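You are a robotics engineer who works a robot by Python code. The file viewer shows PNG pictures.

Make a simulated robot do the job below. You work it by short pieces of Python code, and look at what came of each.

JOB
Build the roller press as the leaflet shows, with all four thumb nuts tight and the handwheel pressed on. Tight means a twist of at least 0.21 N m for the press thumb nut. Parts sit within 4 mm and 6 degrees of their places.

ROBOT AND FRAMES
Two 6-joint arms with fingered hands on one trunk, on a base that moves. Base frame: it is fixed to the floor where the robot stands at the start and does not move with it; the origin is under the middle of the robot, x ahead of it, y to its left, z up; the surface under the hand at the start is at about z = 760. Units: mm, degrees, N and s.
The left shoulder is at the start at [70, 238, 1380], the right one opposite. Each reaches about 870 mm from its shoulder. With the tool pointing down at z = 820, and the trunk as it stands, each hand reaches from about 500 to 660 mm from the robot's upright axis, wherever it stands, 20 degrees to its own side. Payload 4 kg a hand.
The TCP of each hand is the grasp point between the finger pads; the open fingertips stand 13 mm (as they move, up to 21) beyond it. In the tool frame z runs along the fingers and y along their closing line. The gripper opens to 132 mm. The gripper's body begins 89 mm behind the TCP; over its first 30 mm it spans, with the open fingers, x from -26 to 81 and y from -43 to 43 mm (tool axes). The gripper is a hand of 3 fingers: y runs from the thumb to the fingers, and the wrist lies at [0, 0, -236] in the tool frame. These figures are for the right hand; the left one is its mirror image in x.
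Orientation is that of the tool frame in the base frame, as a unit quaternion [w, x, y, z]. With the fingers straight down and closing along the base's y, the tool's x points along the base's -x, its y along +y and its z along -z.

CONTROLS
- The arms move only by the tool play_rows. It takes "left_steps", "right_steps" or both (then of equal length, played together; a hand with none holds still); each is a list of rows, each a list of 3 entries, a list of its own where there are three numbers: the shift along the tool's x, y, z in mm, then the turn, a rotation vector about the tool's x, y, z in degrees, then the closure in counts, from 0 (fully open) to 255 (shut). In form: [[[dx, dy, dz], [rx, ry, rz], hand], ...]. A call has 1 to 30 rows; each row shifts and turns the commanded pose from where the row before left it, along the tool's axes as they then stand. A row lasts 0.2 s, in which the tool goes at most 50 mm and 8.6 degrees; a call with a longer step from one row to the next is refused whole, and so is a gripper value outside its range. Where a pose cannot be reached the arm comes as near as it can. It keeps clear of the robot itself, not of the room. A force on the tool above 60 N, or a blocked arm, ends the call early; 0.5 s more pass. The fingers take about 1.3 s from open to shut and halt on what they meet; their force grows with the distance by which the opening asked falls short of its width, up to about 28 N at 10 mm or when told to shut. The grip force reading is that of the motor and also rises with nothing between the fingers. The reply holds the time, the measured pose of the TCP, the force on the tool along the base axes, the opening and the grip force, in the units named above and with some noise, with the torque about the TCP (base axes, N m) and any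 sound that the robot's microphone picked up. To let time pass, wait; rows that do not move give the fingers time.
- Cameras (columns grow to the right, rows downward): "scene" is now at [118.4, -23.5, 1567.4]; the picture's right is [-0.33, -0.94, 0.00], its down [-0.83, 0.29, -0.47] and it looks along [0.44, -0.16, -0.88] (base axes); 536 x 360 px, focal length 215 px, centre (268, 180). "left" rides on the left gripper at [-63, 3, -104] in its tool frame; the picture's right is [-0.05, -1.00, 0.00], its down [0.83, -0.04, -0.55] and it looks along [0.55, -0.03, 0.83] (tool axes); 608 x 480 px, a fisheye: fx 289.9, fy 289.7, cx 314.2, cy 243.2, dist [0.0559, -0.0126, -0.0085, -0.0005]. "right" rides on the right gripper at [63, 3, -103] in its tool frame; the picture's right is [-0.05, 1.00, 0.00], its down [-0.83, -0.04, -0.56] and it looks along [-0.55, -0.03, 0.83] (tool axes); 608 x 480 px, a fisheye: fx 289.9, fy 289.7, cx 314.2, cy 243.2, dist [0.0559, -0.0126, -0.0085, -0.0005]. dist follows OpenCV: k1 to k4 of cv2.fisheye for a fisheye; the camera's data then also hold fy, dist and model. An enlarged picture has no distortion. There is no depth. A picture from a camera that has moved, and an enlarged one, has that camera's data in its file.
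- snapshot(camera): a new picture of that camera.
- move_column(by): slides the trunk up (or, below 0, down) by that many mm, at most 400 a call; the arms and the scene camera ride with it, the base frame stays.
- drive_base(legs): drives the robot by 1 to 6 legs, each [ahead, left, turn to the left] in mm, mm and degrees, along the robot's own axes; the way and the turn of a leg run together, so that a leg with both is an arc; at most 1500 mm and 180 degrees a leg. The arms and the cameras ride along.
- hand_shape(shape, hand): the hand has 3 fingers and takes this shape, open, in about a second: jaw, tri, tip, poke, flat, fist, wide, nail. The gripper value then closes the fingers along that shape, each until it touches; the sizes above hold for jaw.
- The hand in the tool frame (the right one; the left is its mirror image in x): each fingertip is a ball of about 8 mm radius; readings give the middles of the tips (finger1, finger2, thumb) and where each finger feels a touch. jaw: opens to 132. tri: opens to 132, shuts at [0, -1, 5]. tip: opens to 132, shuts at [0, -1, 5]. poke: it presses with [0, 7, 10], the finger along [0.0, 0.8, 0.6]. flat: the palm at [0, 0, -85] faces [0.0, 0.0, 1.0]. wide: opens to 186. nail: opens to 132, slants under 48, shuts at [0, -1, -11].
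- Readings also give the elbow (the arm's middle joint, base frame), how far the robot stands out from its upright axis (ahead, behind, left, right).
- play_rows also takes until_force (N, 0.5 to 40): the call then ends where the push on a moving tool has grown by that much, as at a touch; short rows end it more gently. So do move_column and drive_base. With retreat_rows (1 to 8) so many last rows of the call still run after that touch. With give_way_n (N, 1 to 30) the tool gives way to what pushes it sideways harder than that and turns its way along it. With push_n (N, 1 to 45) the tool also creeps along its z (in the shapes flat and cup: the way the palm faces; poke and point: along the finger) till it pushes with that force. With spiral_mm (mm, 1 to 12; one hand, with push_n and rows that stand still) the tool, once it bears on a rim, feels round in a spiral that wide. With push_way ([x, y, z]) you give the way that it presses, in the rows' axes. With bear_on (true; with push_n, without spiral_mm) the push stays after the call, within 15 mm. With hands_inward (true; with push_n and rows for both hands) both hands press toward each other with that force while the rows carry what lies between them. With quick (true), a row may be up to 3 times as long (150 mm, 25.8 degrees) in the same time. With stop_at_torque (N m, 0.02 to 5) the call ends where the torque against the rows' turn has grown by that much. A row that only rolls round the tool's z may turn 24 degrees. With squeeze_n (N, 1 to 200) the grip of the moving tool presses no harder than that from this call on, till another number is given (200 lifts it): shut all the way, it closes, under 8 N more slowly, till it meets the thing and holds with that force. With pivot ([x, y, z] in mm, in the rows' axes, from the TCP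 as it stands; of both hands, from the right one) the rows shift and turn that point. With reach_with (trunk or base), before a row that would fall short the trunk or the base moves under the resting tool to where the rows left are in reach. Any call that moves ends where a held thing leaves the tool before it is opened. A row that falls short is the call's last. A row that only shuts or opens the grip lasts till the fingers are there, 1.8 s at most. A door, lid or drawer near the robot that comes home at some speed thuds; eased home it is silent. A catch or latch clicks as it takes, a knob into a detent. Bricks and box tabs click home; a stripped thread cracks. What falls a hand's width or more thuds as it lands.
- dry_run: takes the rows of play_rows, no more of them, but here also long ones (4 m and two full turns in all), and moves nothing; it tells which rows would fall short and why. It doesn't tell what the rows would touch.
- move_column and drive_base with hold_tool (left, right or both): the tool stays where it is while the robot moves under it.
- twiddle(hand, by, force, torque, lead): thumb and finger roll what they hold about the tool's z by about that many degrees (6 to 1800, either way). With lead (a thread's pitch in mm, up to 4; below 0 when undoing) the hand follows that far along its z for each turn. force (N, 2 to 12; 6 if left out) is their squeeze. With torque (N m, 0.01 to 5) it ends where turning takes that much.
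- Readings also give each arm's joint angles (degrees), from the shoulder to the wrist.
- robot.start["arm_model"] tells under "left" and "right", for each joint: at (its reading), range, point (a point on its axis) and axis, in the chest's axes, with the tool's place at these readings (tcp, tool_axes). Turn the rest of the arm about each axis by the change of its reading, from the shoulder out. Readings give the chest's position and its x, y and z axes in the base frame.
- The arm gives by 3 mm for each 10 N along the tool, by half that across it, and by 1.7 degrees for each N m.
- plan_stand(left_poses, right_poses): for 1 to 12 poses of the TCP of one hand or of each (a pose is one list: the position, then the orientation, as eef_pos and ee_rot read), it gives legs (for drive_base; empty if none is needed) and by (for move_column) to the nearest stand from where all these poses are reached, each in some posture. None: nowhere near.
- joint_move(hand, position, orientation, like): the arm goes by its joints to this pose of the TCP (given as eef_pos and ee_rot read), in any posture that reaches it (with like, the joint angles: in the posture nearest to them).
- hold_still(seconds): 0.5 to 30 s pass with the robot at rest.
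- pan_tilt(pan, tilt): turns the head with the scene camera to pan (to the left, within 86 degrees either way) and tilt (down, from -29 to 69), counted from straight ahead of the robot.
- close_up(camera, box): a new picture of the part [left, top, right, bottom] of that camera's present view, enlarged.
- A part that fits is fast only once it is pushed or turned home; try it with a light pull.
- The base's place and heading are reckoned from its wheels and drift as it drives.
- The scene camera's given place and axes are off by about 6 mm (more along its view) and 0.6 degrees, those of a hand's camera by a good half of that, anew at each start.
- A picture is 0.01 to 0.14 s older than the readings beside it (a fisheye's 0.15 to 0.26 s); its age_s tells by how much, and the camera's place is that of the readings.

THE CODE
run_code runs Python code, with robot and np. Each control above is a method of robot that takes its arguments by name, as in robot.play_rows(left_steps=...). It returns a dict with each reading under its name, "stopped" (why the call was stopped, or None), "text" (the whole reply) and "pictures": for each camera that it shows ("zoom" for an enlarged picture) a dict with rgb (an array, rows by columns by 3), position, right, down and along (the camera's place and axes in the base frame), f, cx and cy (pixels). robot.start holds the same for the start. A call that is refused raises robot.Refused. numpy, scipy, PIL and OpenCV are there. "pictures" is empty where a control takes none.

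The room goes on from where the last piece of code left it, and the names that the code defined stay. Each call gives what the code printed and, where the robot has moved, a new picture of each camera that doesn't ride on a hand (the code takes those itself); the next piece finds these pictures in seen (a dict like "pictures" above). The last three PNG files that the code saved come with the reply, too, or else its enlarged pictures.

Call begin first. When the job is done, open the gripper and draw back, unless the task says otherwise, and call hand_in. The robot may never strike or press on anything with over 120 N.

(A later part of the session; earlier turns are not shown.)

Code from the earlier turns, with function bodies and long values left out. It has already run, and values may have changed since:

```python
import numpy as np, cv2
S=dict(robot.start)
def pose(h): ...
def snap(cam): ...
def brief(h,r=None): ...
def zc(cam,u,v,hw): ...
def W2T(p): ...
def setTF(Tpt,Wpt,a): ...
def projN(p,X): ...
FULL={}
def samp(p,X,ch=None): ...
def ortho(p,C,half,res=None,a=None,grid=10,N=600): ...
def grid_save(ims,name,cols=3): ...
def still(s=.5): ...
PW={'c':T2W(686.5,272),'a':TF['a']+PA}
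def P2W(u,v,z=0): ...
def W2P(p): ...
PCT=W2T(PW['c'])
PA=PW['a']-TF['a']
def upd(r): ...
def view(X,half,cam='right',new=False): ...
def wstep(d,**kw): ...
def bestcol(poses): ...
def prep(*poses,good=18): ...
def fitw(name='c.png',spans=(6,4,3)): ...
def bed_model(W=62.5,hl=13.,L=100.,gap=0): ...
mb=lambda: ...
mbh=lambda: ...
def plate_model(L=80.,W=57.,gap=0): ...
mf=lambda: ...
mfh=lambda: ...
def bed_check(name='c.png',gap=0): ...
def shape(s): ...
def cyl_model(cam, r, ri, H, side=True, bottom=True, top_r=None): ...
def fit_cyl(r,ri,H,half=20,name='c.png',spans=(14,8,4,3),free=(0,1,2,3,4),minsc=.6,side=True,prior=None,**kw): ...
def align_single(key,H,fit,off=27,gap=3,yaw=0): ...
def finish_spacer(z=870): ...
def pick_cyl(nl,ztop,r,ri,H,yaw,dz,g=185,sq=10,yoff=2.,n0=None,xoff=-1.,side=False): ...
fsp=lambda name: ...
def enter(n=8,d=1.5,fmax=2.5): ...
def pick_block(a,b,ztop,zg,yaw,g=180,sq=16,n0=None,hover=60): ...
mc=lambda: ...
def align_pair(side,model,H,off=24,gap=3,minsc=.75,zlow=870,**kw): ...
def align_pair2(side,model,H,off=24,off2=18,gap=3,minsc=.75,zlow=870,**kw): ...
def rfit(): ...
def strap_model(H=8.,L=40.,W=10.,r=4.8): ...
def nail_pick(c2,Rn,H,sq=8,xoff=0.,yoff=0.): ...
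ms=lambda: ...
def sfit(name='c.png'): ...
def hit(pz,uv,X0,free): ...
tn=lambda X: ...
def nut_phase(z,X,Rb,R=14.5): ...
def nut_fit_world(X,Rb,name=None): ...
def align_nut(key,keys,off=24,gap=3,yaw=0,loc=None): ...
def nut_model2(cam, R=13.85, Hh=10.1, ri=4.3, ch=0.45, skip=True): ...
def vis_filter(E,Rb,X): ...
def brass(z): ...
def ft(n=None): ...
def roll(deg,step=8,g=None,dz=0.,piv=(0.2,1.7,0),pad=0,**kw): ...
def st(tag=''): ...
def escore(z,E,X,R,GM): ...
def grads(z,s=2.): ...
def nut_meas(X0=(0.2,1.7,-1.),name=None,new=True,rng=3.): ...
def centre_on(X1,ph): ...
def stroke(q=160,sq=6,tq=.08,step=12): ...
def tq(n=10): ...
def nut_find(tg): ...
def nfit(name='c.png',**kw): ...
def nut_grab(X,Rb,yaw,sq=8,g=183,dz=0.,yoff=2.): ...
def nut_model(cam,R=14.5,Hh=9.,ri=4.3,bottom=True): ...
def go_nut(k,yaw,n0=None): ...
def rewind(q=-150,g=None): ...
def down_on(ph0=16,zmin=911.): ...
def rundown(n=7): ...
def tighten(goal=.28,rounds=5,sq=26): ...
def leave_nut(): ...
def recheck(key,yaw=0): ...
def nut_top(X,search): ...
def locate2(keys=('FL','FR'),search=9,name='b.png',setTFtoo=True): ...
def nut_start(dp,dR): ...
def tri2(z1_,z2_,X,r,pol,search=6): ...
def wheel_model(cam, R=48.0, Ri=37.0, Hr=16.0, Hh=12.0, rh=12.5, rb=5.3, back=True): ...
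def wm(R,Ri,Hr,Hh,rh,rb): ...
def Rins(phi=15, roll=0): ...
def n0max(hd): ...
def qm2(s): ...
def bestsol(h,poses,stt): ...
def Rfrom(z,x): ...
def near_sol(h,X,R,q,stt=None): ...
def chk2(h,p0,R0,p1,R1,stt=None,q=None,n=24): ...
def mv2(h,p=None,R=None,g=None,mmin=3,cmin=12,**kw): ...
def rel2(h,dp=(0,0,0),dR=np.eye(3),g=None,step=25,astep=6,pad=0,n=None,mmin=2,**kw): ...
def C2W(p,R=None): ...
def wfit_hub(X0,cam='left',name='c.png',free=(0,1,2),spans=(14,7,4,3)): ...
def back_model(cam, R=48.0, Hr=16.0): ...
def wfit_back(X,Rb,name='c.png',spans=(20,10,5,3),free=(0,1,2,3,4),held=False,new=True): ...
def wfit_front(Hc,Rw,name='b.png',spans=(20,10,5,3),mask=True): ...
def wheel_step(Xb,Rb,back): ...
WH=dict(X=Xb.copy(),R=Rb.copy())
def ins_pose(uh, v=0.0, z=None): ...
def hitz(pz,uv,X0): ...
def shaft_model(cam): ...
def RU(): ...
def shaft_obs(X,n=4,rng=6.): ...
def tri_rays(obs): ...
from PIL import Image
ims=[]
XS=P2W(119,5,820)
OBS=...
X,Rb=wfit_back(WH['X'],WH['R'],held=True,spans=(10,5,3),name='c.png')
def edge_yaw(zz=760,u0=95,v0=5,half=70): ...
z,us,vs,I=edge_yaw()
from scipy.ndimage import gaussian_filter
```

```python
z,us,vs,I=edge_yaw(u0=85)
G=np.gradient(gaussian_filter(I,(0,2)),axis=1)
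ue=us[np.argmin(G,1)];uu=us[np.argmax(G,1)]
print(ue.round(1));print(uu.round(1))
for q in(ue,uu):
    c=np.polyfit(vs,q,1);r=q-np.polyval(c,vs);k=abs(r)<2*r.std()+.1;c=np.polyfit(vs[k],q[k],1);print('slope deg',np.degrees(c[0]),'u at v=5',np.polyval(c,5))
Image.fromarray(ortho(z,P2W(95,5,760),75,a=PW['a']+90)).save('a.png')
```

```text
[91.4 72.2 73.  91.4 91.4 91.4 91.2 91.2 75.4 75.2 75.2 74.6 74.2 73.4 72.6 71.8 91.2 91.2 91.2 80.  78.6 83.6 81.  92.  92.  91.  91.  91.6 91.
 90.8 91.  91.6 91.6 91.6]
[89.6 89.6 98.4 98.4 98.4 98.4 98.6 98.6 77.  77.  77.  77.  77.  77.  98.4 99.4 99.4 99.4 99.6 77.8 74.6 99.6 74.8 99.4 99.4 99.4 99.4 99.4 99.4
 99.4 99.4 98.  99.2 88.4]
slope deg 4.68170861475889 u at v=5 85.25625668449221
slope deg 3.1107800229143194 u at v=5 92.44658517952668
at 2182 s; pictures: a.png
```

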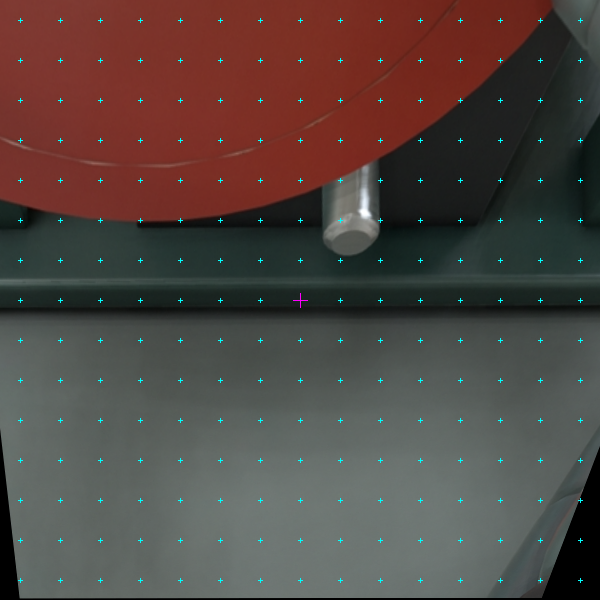

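```python
PW['c']=P2W(0,5.3,0);setTF(PCT,PW['c'],PW['a']-PA);ZA=820.5
print('wheel low point T',W2T(P2W(160,0,772)))
mv2('right',*ins_pose(136,0,900),step=20)
mv2('right',*ins_pose(136,0,845),step=15,until_force=4)
still();print(S['right_mean force'])
Image.fromarray(snap('right')['rgb']).save('b.png')
sc=snap('scene');u,v=projN(sc,P2W(100,0,830));print(u,v);Image.fromarray(zc('scene',u,v,50)['rgb']).save('a.png')
```

```text
wheel low point T [646.33 112.43 772.  ]
right t 2183.4 pos [ 666.5 -153.2  901.3] yaw -128.0 z [0.61, 0.782, -0.123] F [0.8, 0.1, -0.9] T [-0.03, 0.0, -0.01] w 81.0 gf 19.8 stop None
right t 2185.9 pos [ 665.5 -153.6  847.1] yaw -128.6 z [0.619, 0.774, -0.132] F [0.5, 0.5, -1.5] T [-0.06, -0.02, -0.01] w 81.0 gf 19.3 stop None
[-0.12, -0.38, -2.17]
281.75381304039377 189.66721131545535
at 2186 s; pictures: scene, b.png, a.png
```

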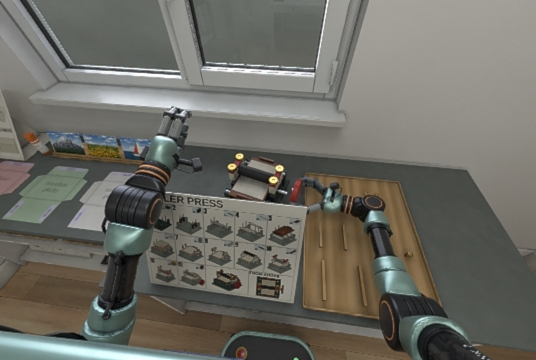

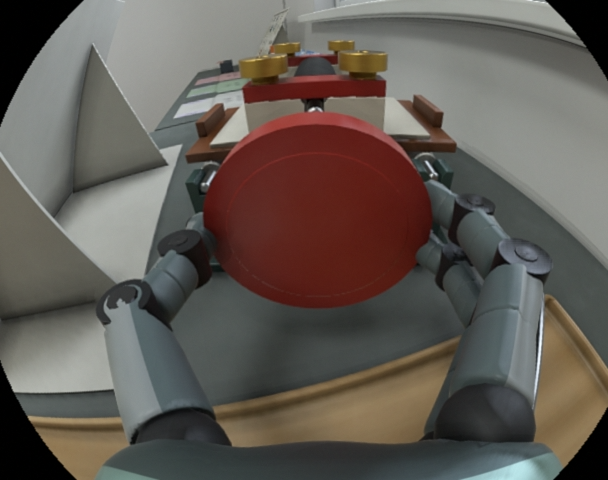

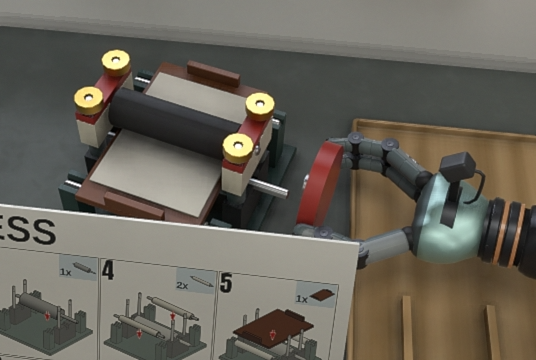

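```python
mv2('right',*ins_pose(132,0),step=10,until_force=4)
still();X,Rb=wfit_back(WH['X'],WH['R'],held=True,spans=(10,5,3),name='c.png');WH['X']=X;WH['R']=Rb
def hub():
    p,R=pose('right');ax=RU().T@(R@WH['R'][:,2]);H=W2P(p+R@(WH['X']+24.4*WH['R'][:,2]));print('  hub',H.round(1),'axis yaw %.1f pitch %.1f'%(np.degrees(np.arctan2(ax[1],-ax[0])),np.degrees(np.arcsin(ax[2]))),'F(u,v,z)',(RU().T@np.array(S.get('right_mean force',S['right_wrist_force']))).round(1),'T',(RU().T@np.array(S['right_ft_torque'])).round(2),'w',S['right_width']);return H
hub()
sc=snap('scene');u,v=projN(sc,P2W(120,0,825));Image.fromarray(zc('scene',u,v,22)['rgb']).resize((1072,720)).save('a.png')
```

```text
right t 2187.9 pos [ 666.  -150.5  822.2] yaw -128.8 z [0.621, 0.773, -0.126] F [0.0, -0.2, -1.7] T [0.04, -0.03, 0.0] w 81.0 gf 20.0 stop None
  wheel back [-2.37 -0.13 -3.75] tilt [-0.84  7.3   0.  ] 0.2 score 1.00
  hub [132.3  -0.8 820.3] axis yaw 0.3 pitch 0.1 F(u,v,z) [ 0.3 -0.4 -2. ] T [ 0.02 -0.02 -0.01] w 81.0
at 2188 s; pictures: scene, c.png, a.png
```

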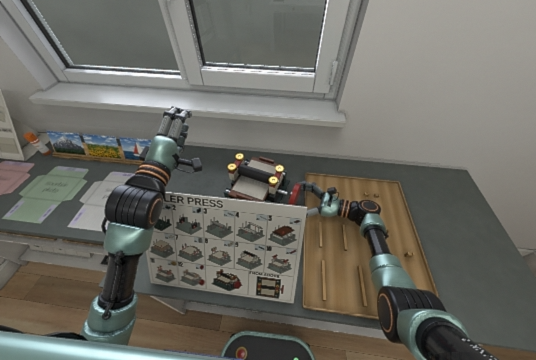

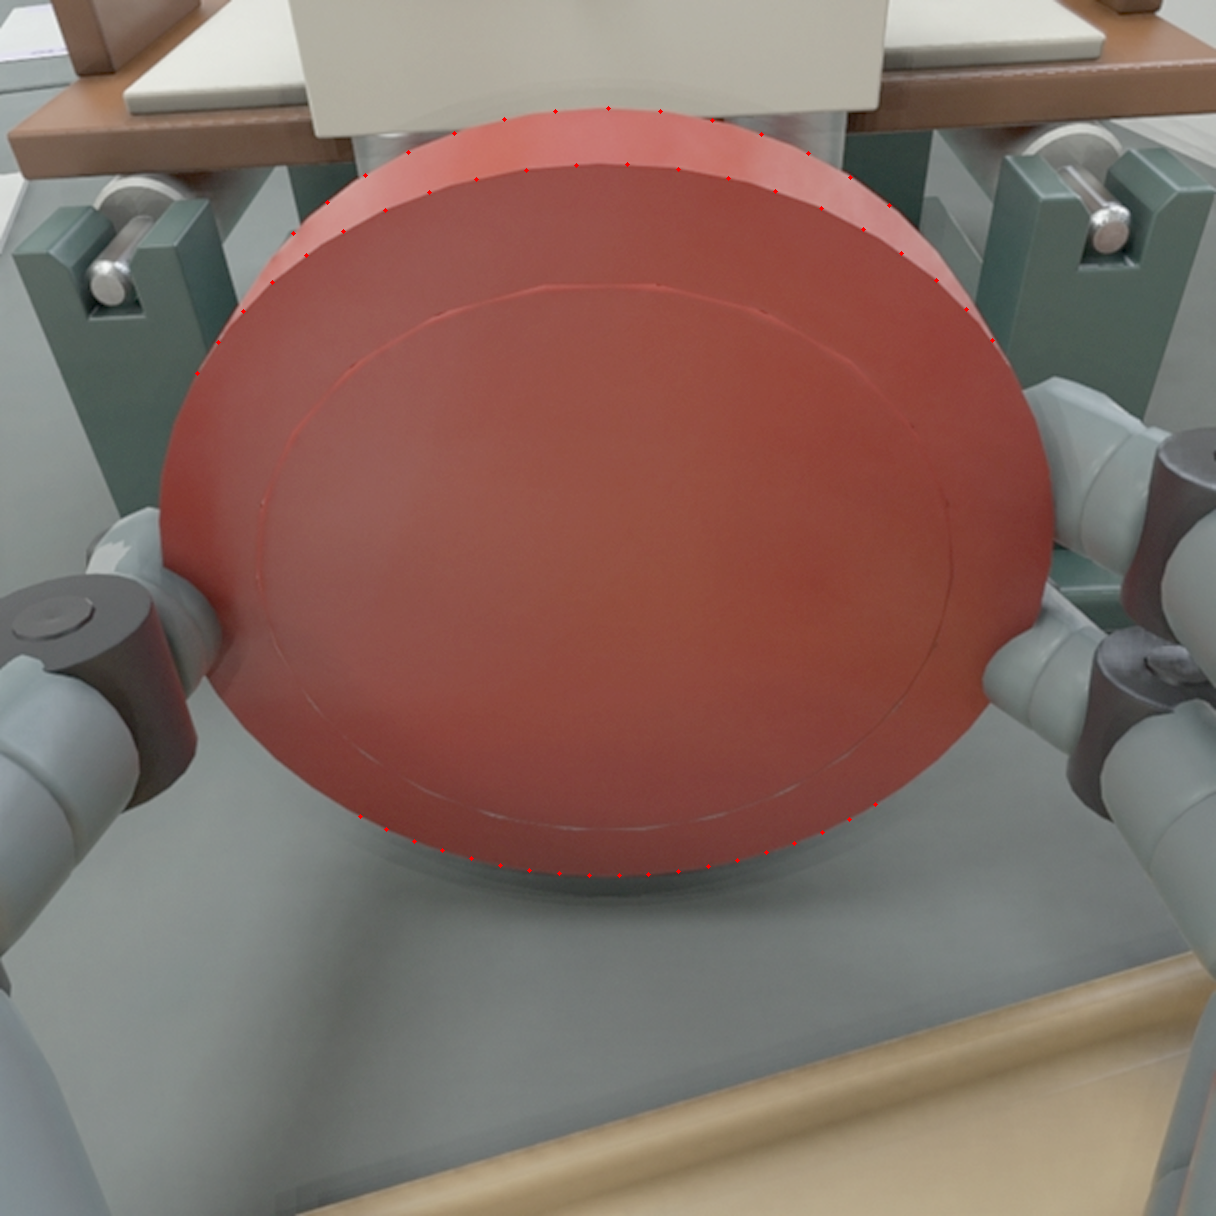

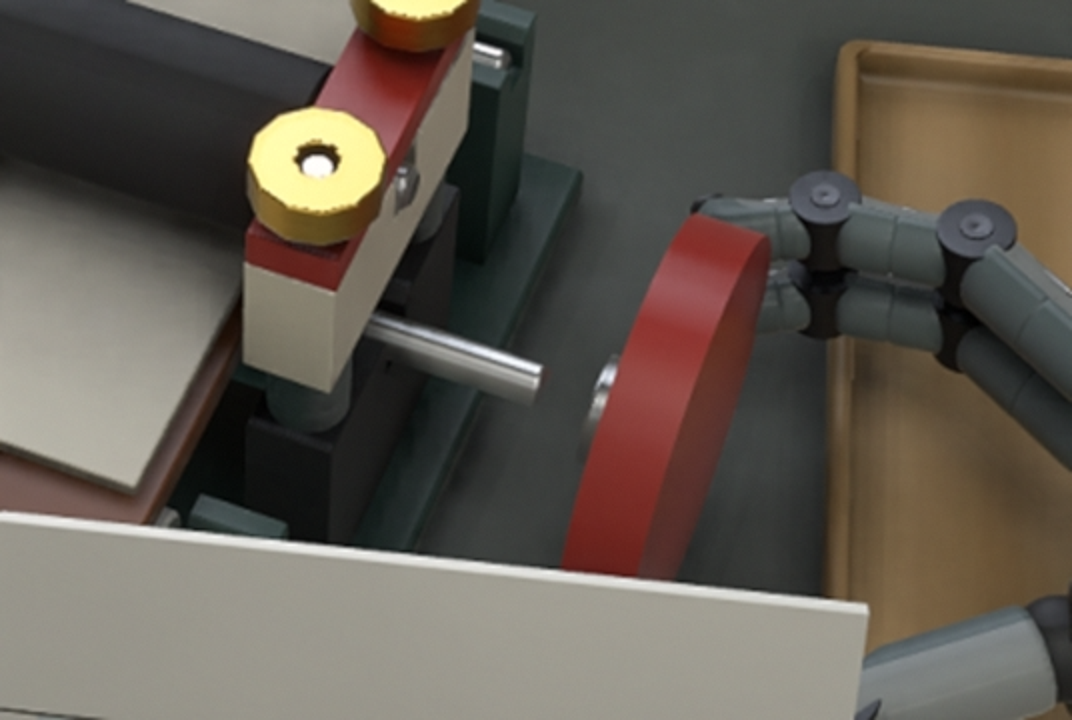

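```python
def axial(d,step=1.5,pad=0,**kw):
    p,R=pose('right');return rel2('right',R.T@(-RU()[:,0])*d,step=step,pad=pad,**kw)
p,R=ins_pose(125,0);mv2('right',p,R,step=3,until_force=3);still();hub()
axial(10,step=1,until_force=2.5);print(S['stopped']);still();hub()
def side(name='a.png',hw=22):
    sc=snap('scene');u,v=projN(sc,P2W(110,0,825));z=zc('scene',u,v,hw);Image.fromarray(z['rgb']).resize((1072,720)).save(name);return z
side()
```

```text
right t 2189.4 pos [ 671.4 -144.8  821.5] yaw -128.0 z [0.61, 0.782, -0.124] F [-0.4, 0.3, -1.8] T [0.0, -0.03, 0.01] w 81.0 gf 19.9 stop None
  hub [124.6  -0.2 820. ] axis yaw -0.3 pitch 0.1 F(u,v,z) [ 0.2 -0.4 -2.4] T [0.02 0.01 0.02] w 81.0
None
  hub [116.5  -0.6 820. ] axis yaw -0.3 pitch 0.1 F(u,v,z) [ 0.8 -0.5 -0.4] T [-0.    0.05  0.01] w 77.3
at 2193 s; pictures: scene, a.png
```

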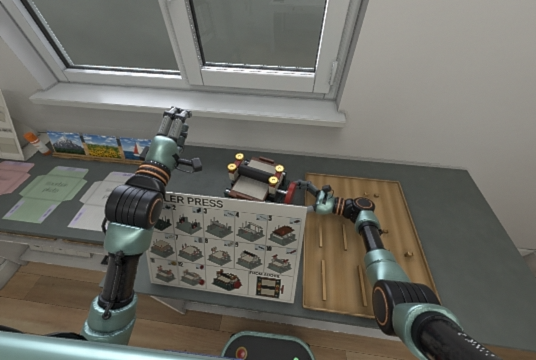

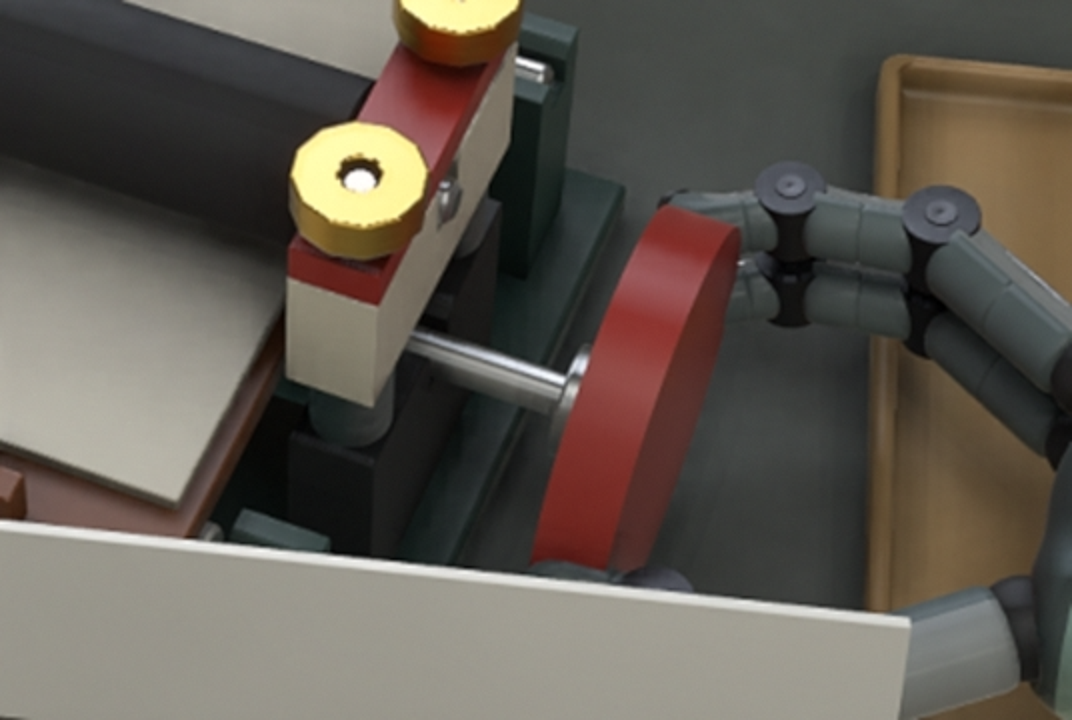

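```python
print(S.get('right_touch'),[(k,S[k]) for k in S if 'tip' in k and 'right' in k],S['right_grip_force'])
X,Rb=wfit_back(WH['X'],WH['R'],held=True,spans=(20,10,5,3),name='c.png');WH['X']=X;WH['R']=Rb;hub()
Image.fromarray(FULL['right']['rgb']).save('b.png')
```

```text
[[10.1, 43.6, 5.6], [-10.1, 42.8, 5.2], [-1.6, -46.6, 4.2]] [('right_fingertips', [[12.4, 46.8, 5.6], [-11.9, 45.2, 4.9], [-0.1, -50.3, 3.7]])] 20.0
  wheel back [-3.88 -0.02 -3.82] tilt [-0.74  8.42  0.  ] 0.09 score 1.00
  hub [116.7  -0.6 819. ] axis yaw -0.4 pitch 1.3 F(u,v,z) [ 0.8 -0.5 -0.4] T [-0.    0.05  0.01] w 77.3
at 2193 s; pictures: c.png, b.png
```

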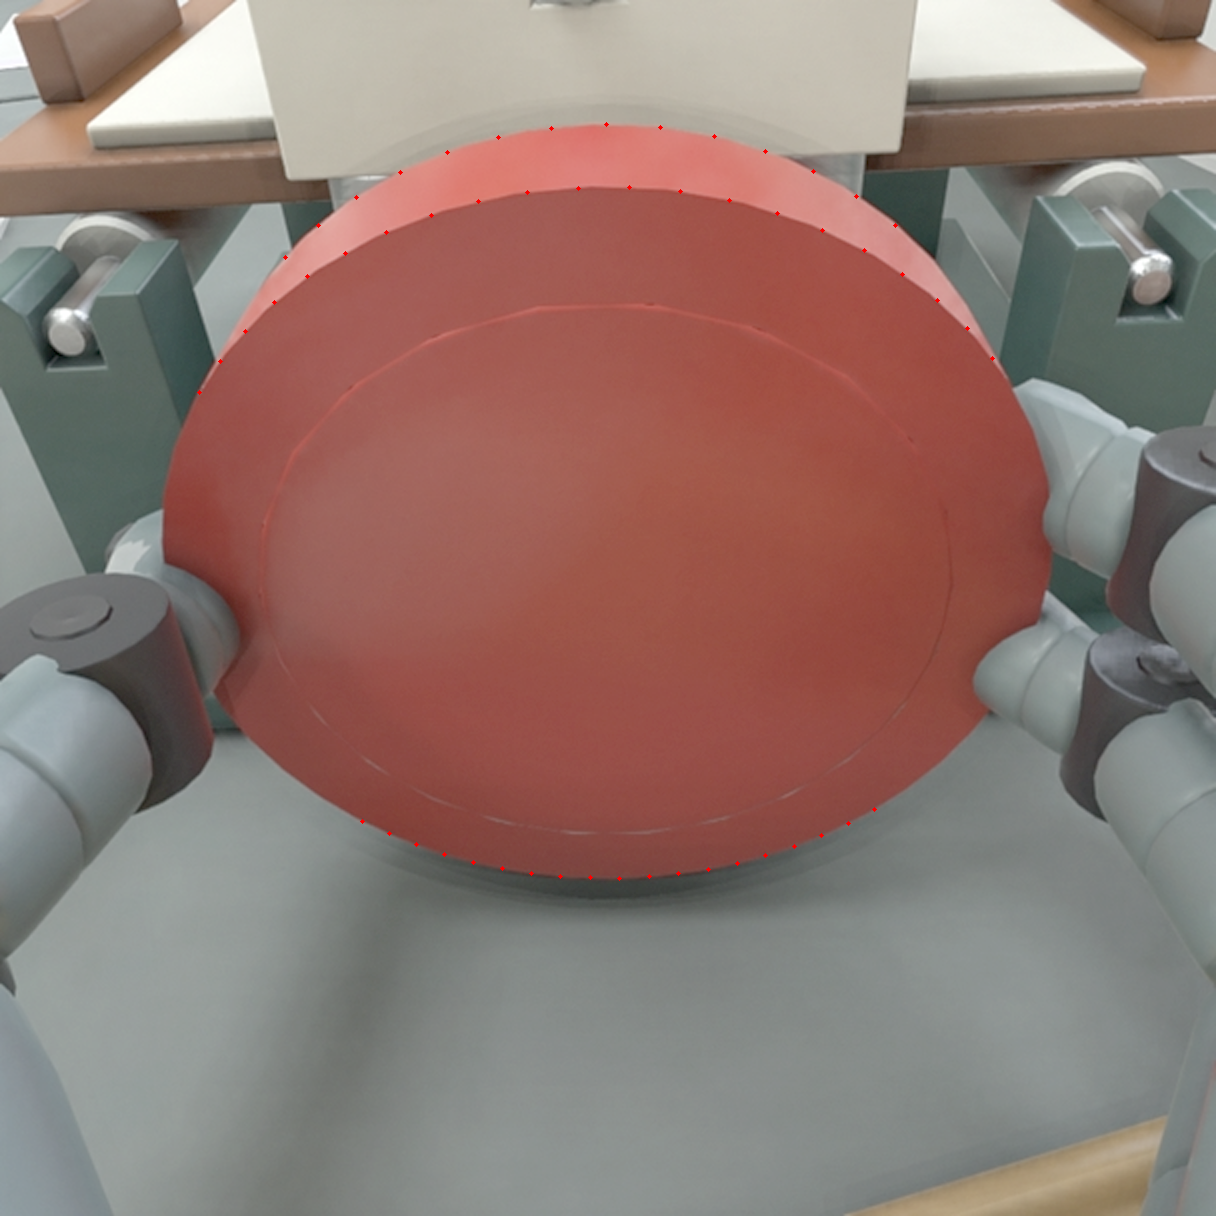

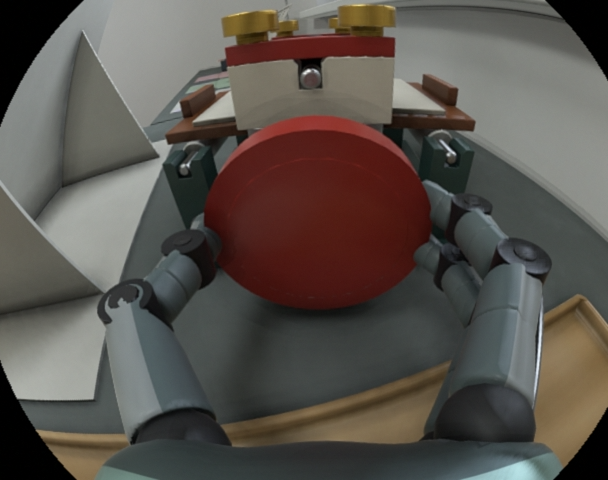

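```python
def refit():
    X,Rb=wfit_back(WH['X'],WH['R'],held=True,spans=(20,10,5,3),name='c.png');WH['X']=X;WH['R']=Rb;return hub()
r=axial(8,step=1,until_force=6);print(S['stopped']);still();hub();refit();side()
```

```text
None
  hub [108.4  -0.6 818.1] axis yaw -0.4 pitch 1.3 F(u,v,z) [1.5 1.1 1.1] T [0.02 0.08 0.01] w 77.1
  wheel back [-3.83  0.08 -3.98] tilt [-0.72  8.42  0.  ] 0.06 score 1.00
  hub [108.6  -0.5 818.1] axis yaw -0.4 pitch 1.3 F(u,v,z) [1.5 1.1 1.1] T [0.02 0.08 0.01] w 77.1
at 2196 s; pictures: scene, c.png, a.png
```

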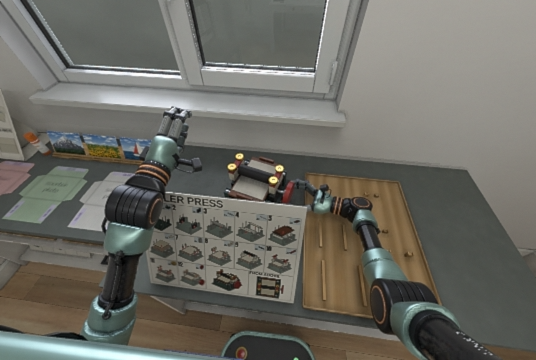

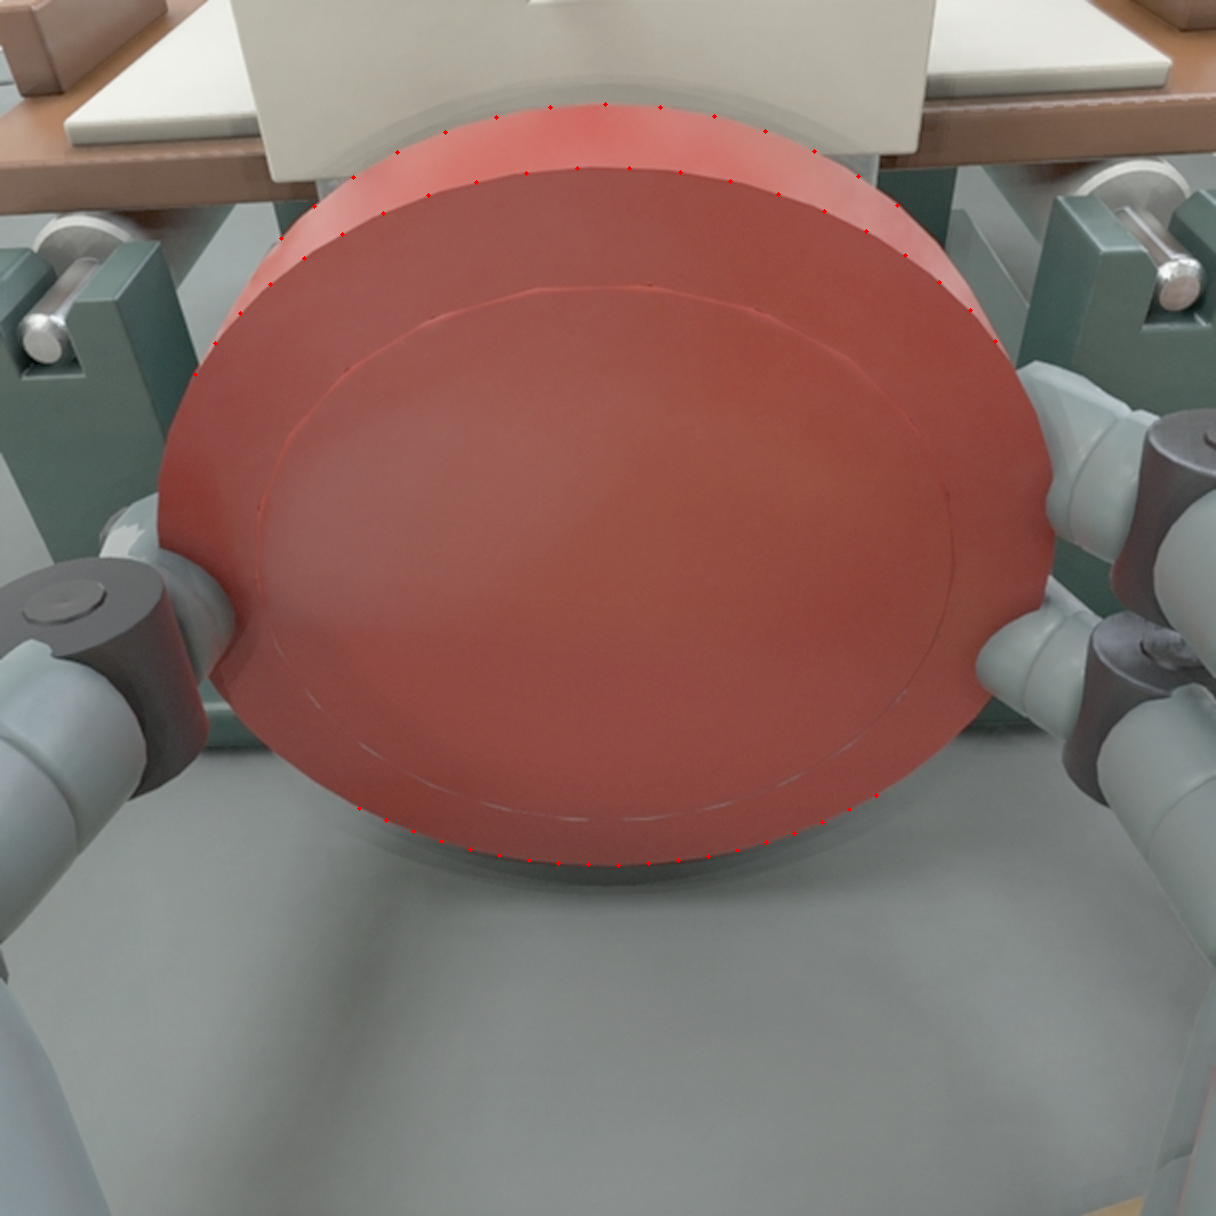

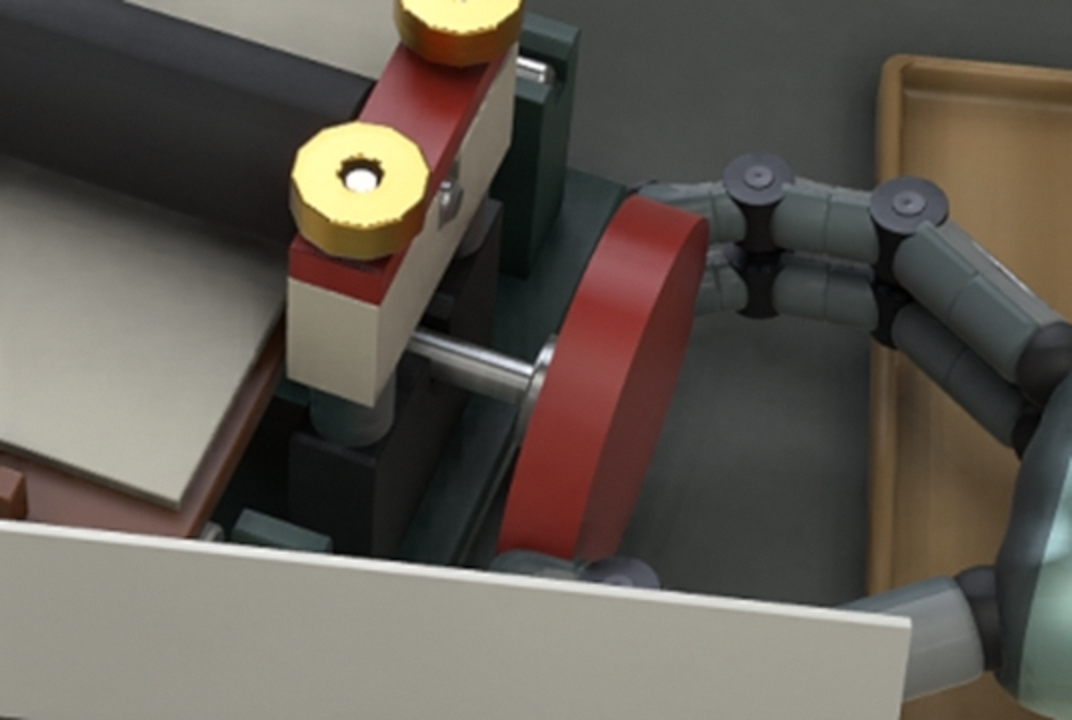

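```python
p,R=pose('right')
rel2('right',R.T@(RU()@np.array([-1,.3,.6])),step=1,until_force=6)
r=axial(8,step=.8,until_force=8);print(S['stopped']);still();hub();refit();side()
```

```text
! heard: snap
None
  hub [102.    0.4 820.4] axis yaw -0.4 pitch 1.4 F(u,v,z) [4.  0.6 2.5] T [-0.02 -0.   -0.02] w 75.5
  wheel back [-4.71  0.03 -4.07] tilt [-0.53  7.59  0.  ] 0.07 score 1.00
  hub [102.2   0.3 819.1] axis yaw -0.5 pitch 0.5 F(u,v,z) [4.  0.6 2.5] T [-0.02 -0.   -0.02] w 75.5
at 2199 s; pictures: scene, c.png, a.png
```

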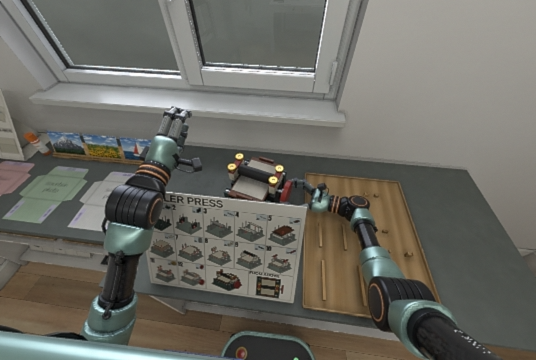

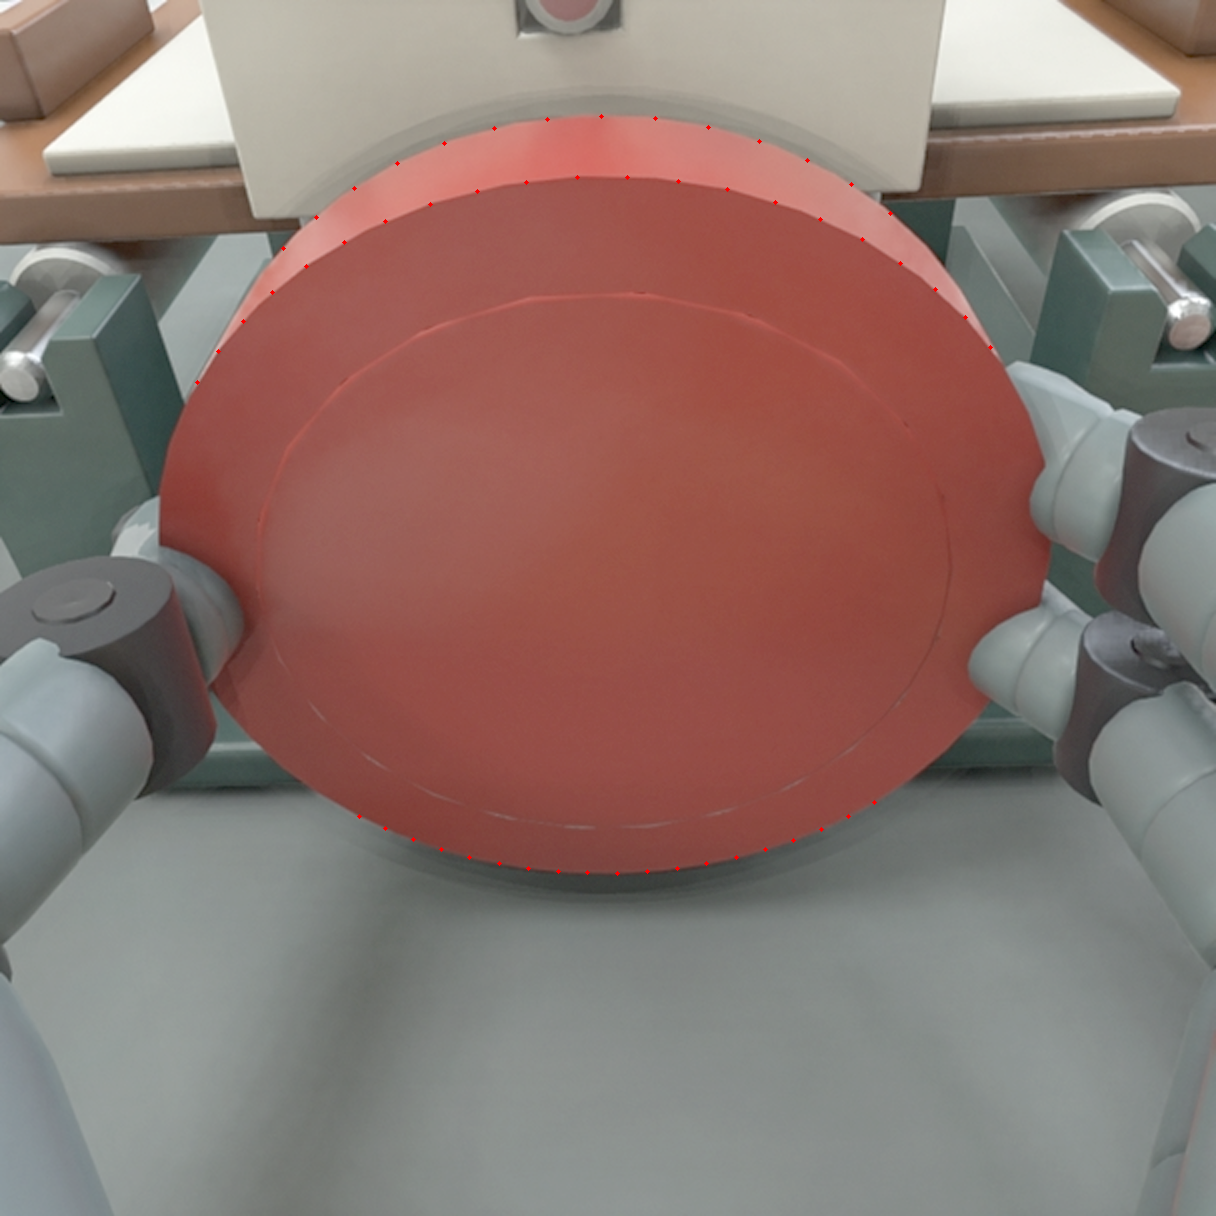

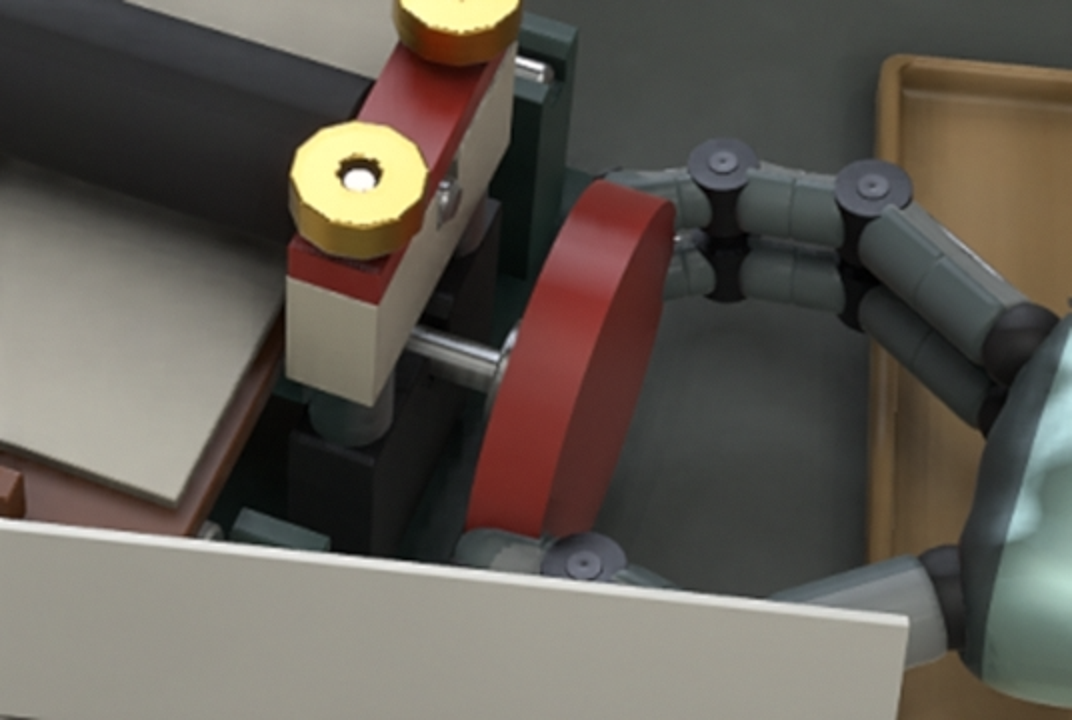

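```python
r=axial(3,step=.5,until_force=6);print(S['stopped']);still();hub();refit();z1=side('b.png')
r=axial(-4,step=.6,until_force=12);print(S['stopped']);still();hub();refit();z2=side('a.png')
```

```text
None
  hub [102.    0.4 819.2] axis yaw -0.6 pitch 0.4 F(u,v,z) [ 7.8 -0.6  1.7] T [-0.   -0.01  0.01] w 75.3
  wheel back [-4.83 -0.04 -4.31] tilt [-0.52  7.63  0.  ] 0.06 score 1.00
  hub [102.2   0.3 819.1] axis yaw -0.6 pitch 0.5 F(u,v,z) [ 7.8 -0.6  1.7] T [-0.   -0.01  0.01] w 75.3
None
  hub [102.4   0.3 819.2] axis yaw -0.6 pitch 0.6 F(u,v,z) [2.5 0.4 2.2] T [-0.01  0.01 -0.02] w 75.4
  wheel back [-4.75 -0.   -4.01] tilt [-0.53  7.55  0.  ] 0.02 score 1.00
  hub [102.1   0.3 819.2] axis yaw -0.5 pitch 0.5 F(u,v,z) [2.5 0.4 2.2] T [-0.01  0.01 -0.02] w 75.4
at 2204 s; pictures: scene, b.png, c.png, a.png
```

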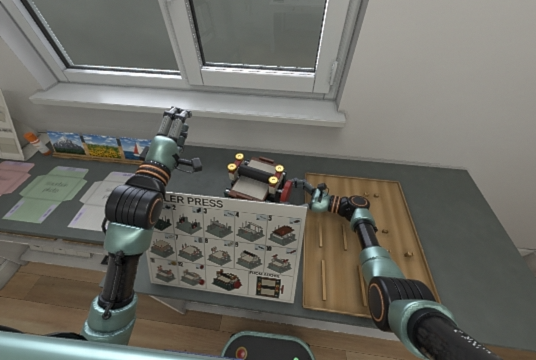

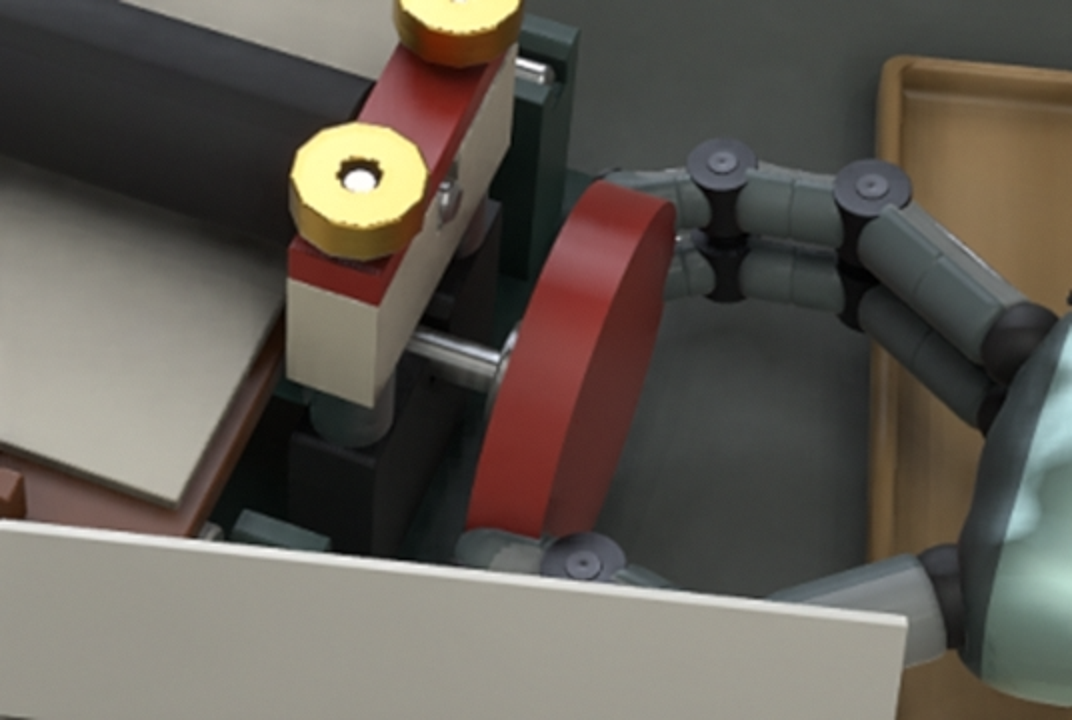

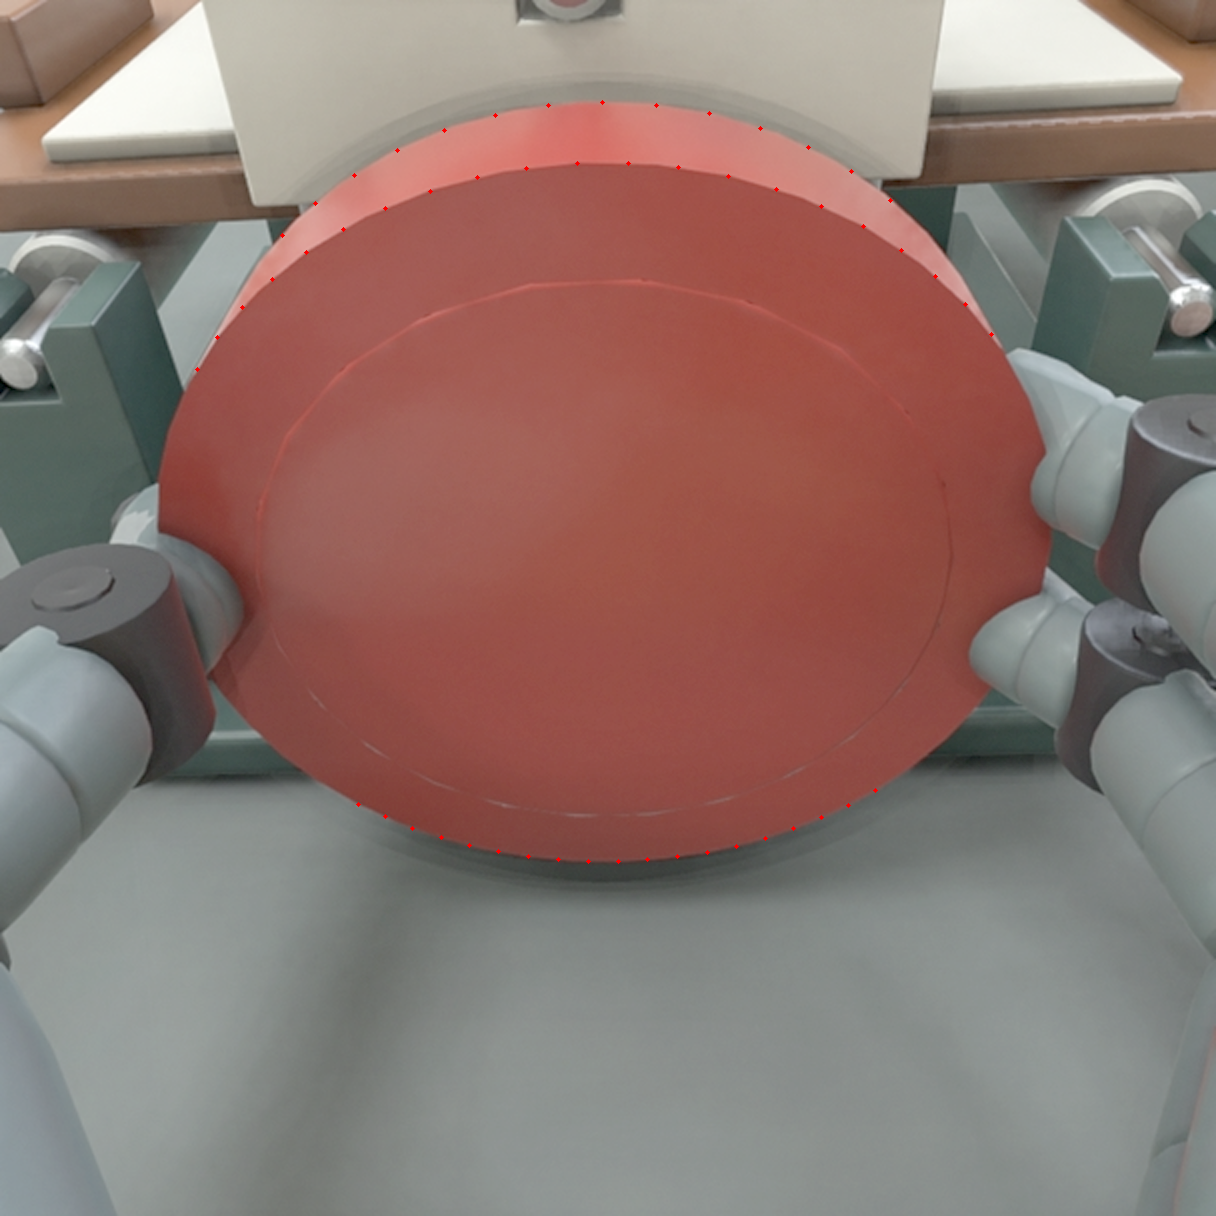

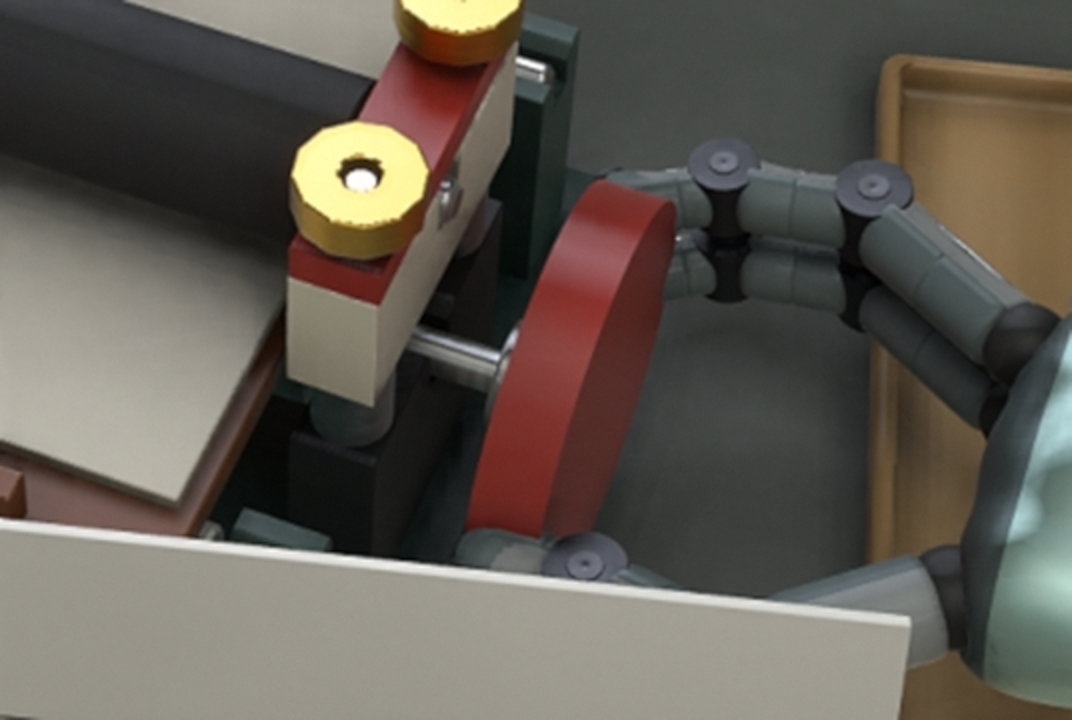

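```python
r=axial(-2.5,step=.6,until_force=8);print(S['stopped']);still();hub()
r=axial(-2,step=.6,until_force=4);print(S['stopped']);still();hub();refit();z2=side('a.png')
```

```text
None
  hub [102.6  -0.1 819.2] axis yaw -0.5 pitch 0.5 F(u,v,z) [-2.2  2.4  2.6] T [ 0.01  0.03 -0.05] w 75.5
None
  hub [102.8  -0.1 820.4] axis yaw -0.5 pitch 0.5 F(u,v,z) [-3.9  0.3  2.8] T [ 0.04  0.02 -0.05] w 75.4
  wheel back [-4.72  0.06 -3.61] tilt [-0.57  7.52  0.  ] 0.04 score 1.00
  hub [102.4   0.  820.4] axis yaw -0.5 pitch 0.5 F(u,v,z) [-3.9  0.3  2.8] T [ 0.04  0.02 -0.05] w 75.4
at 2207 s; pictures: scene, c.png, a.png
```

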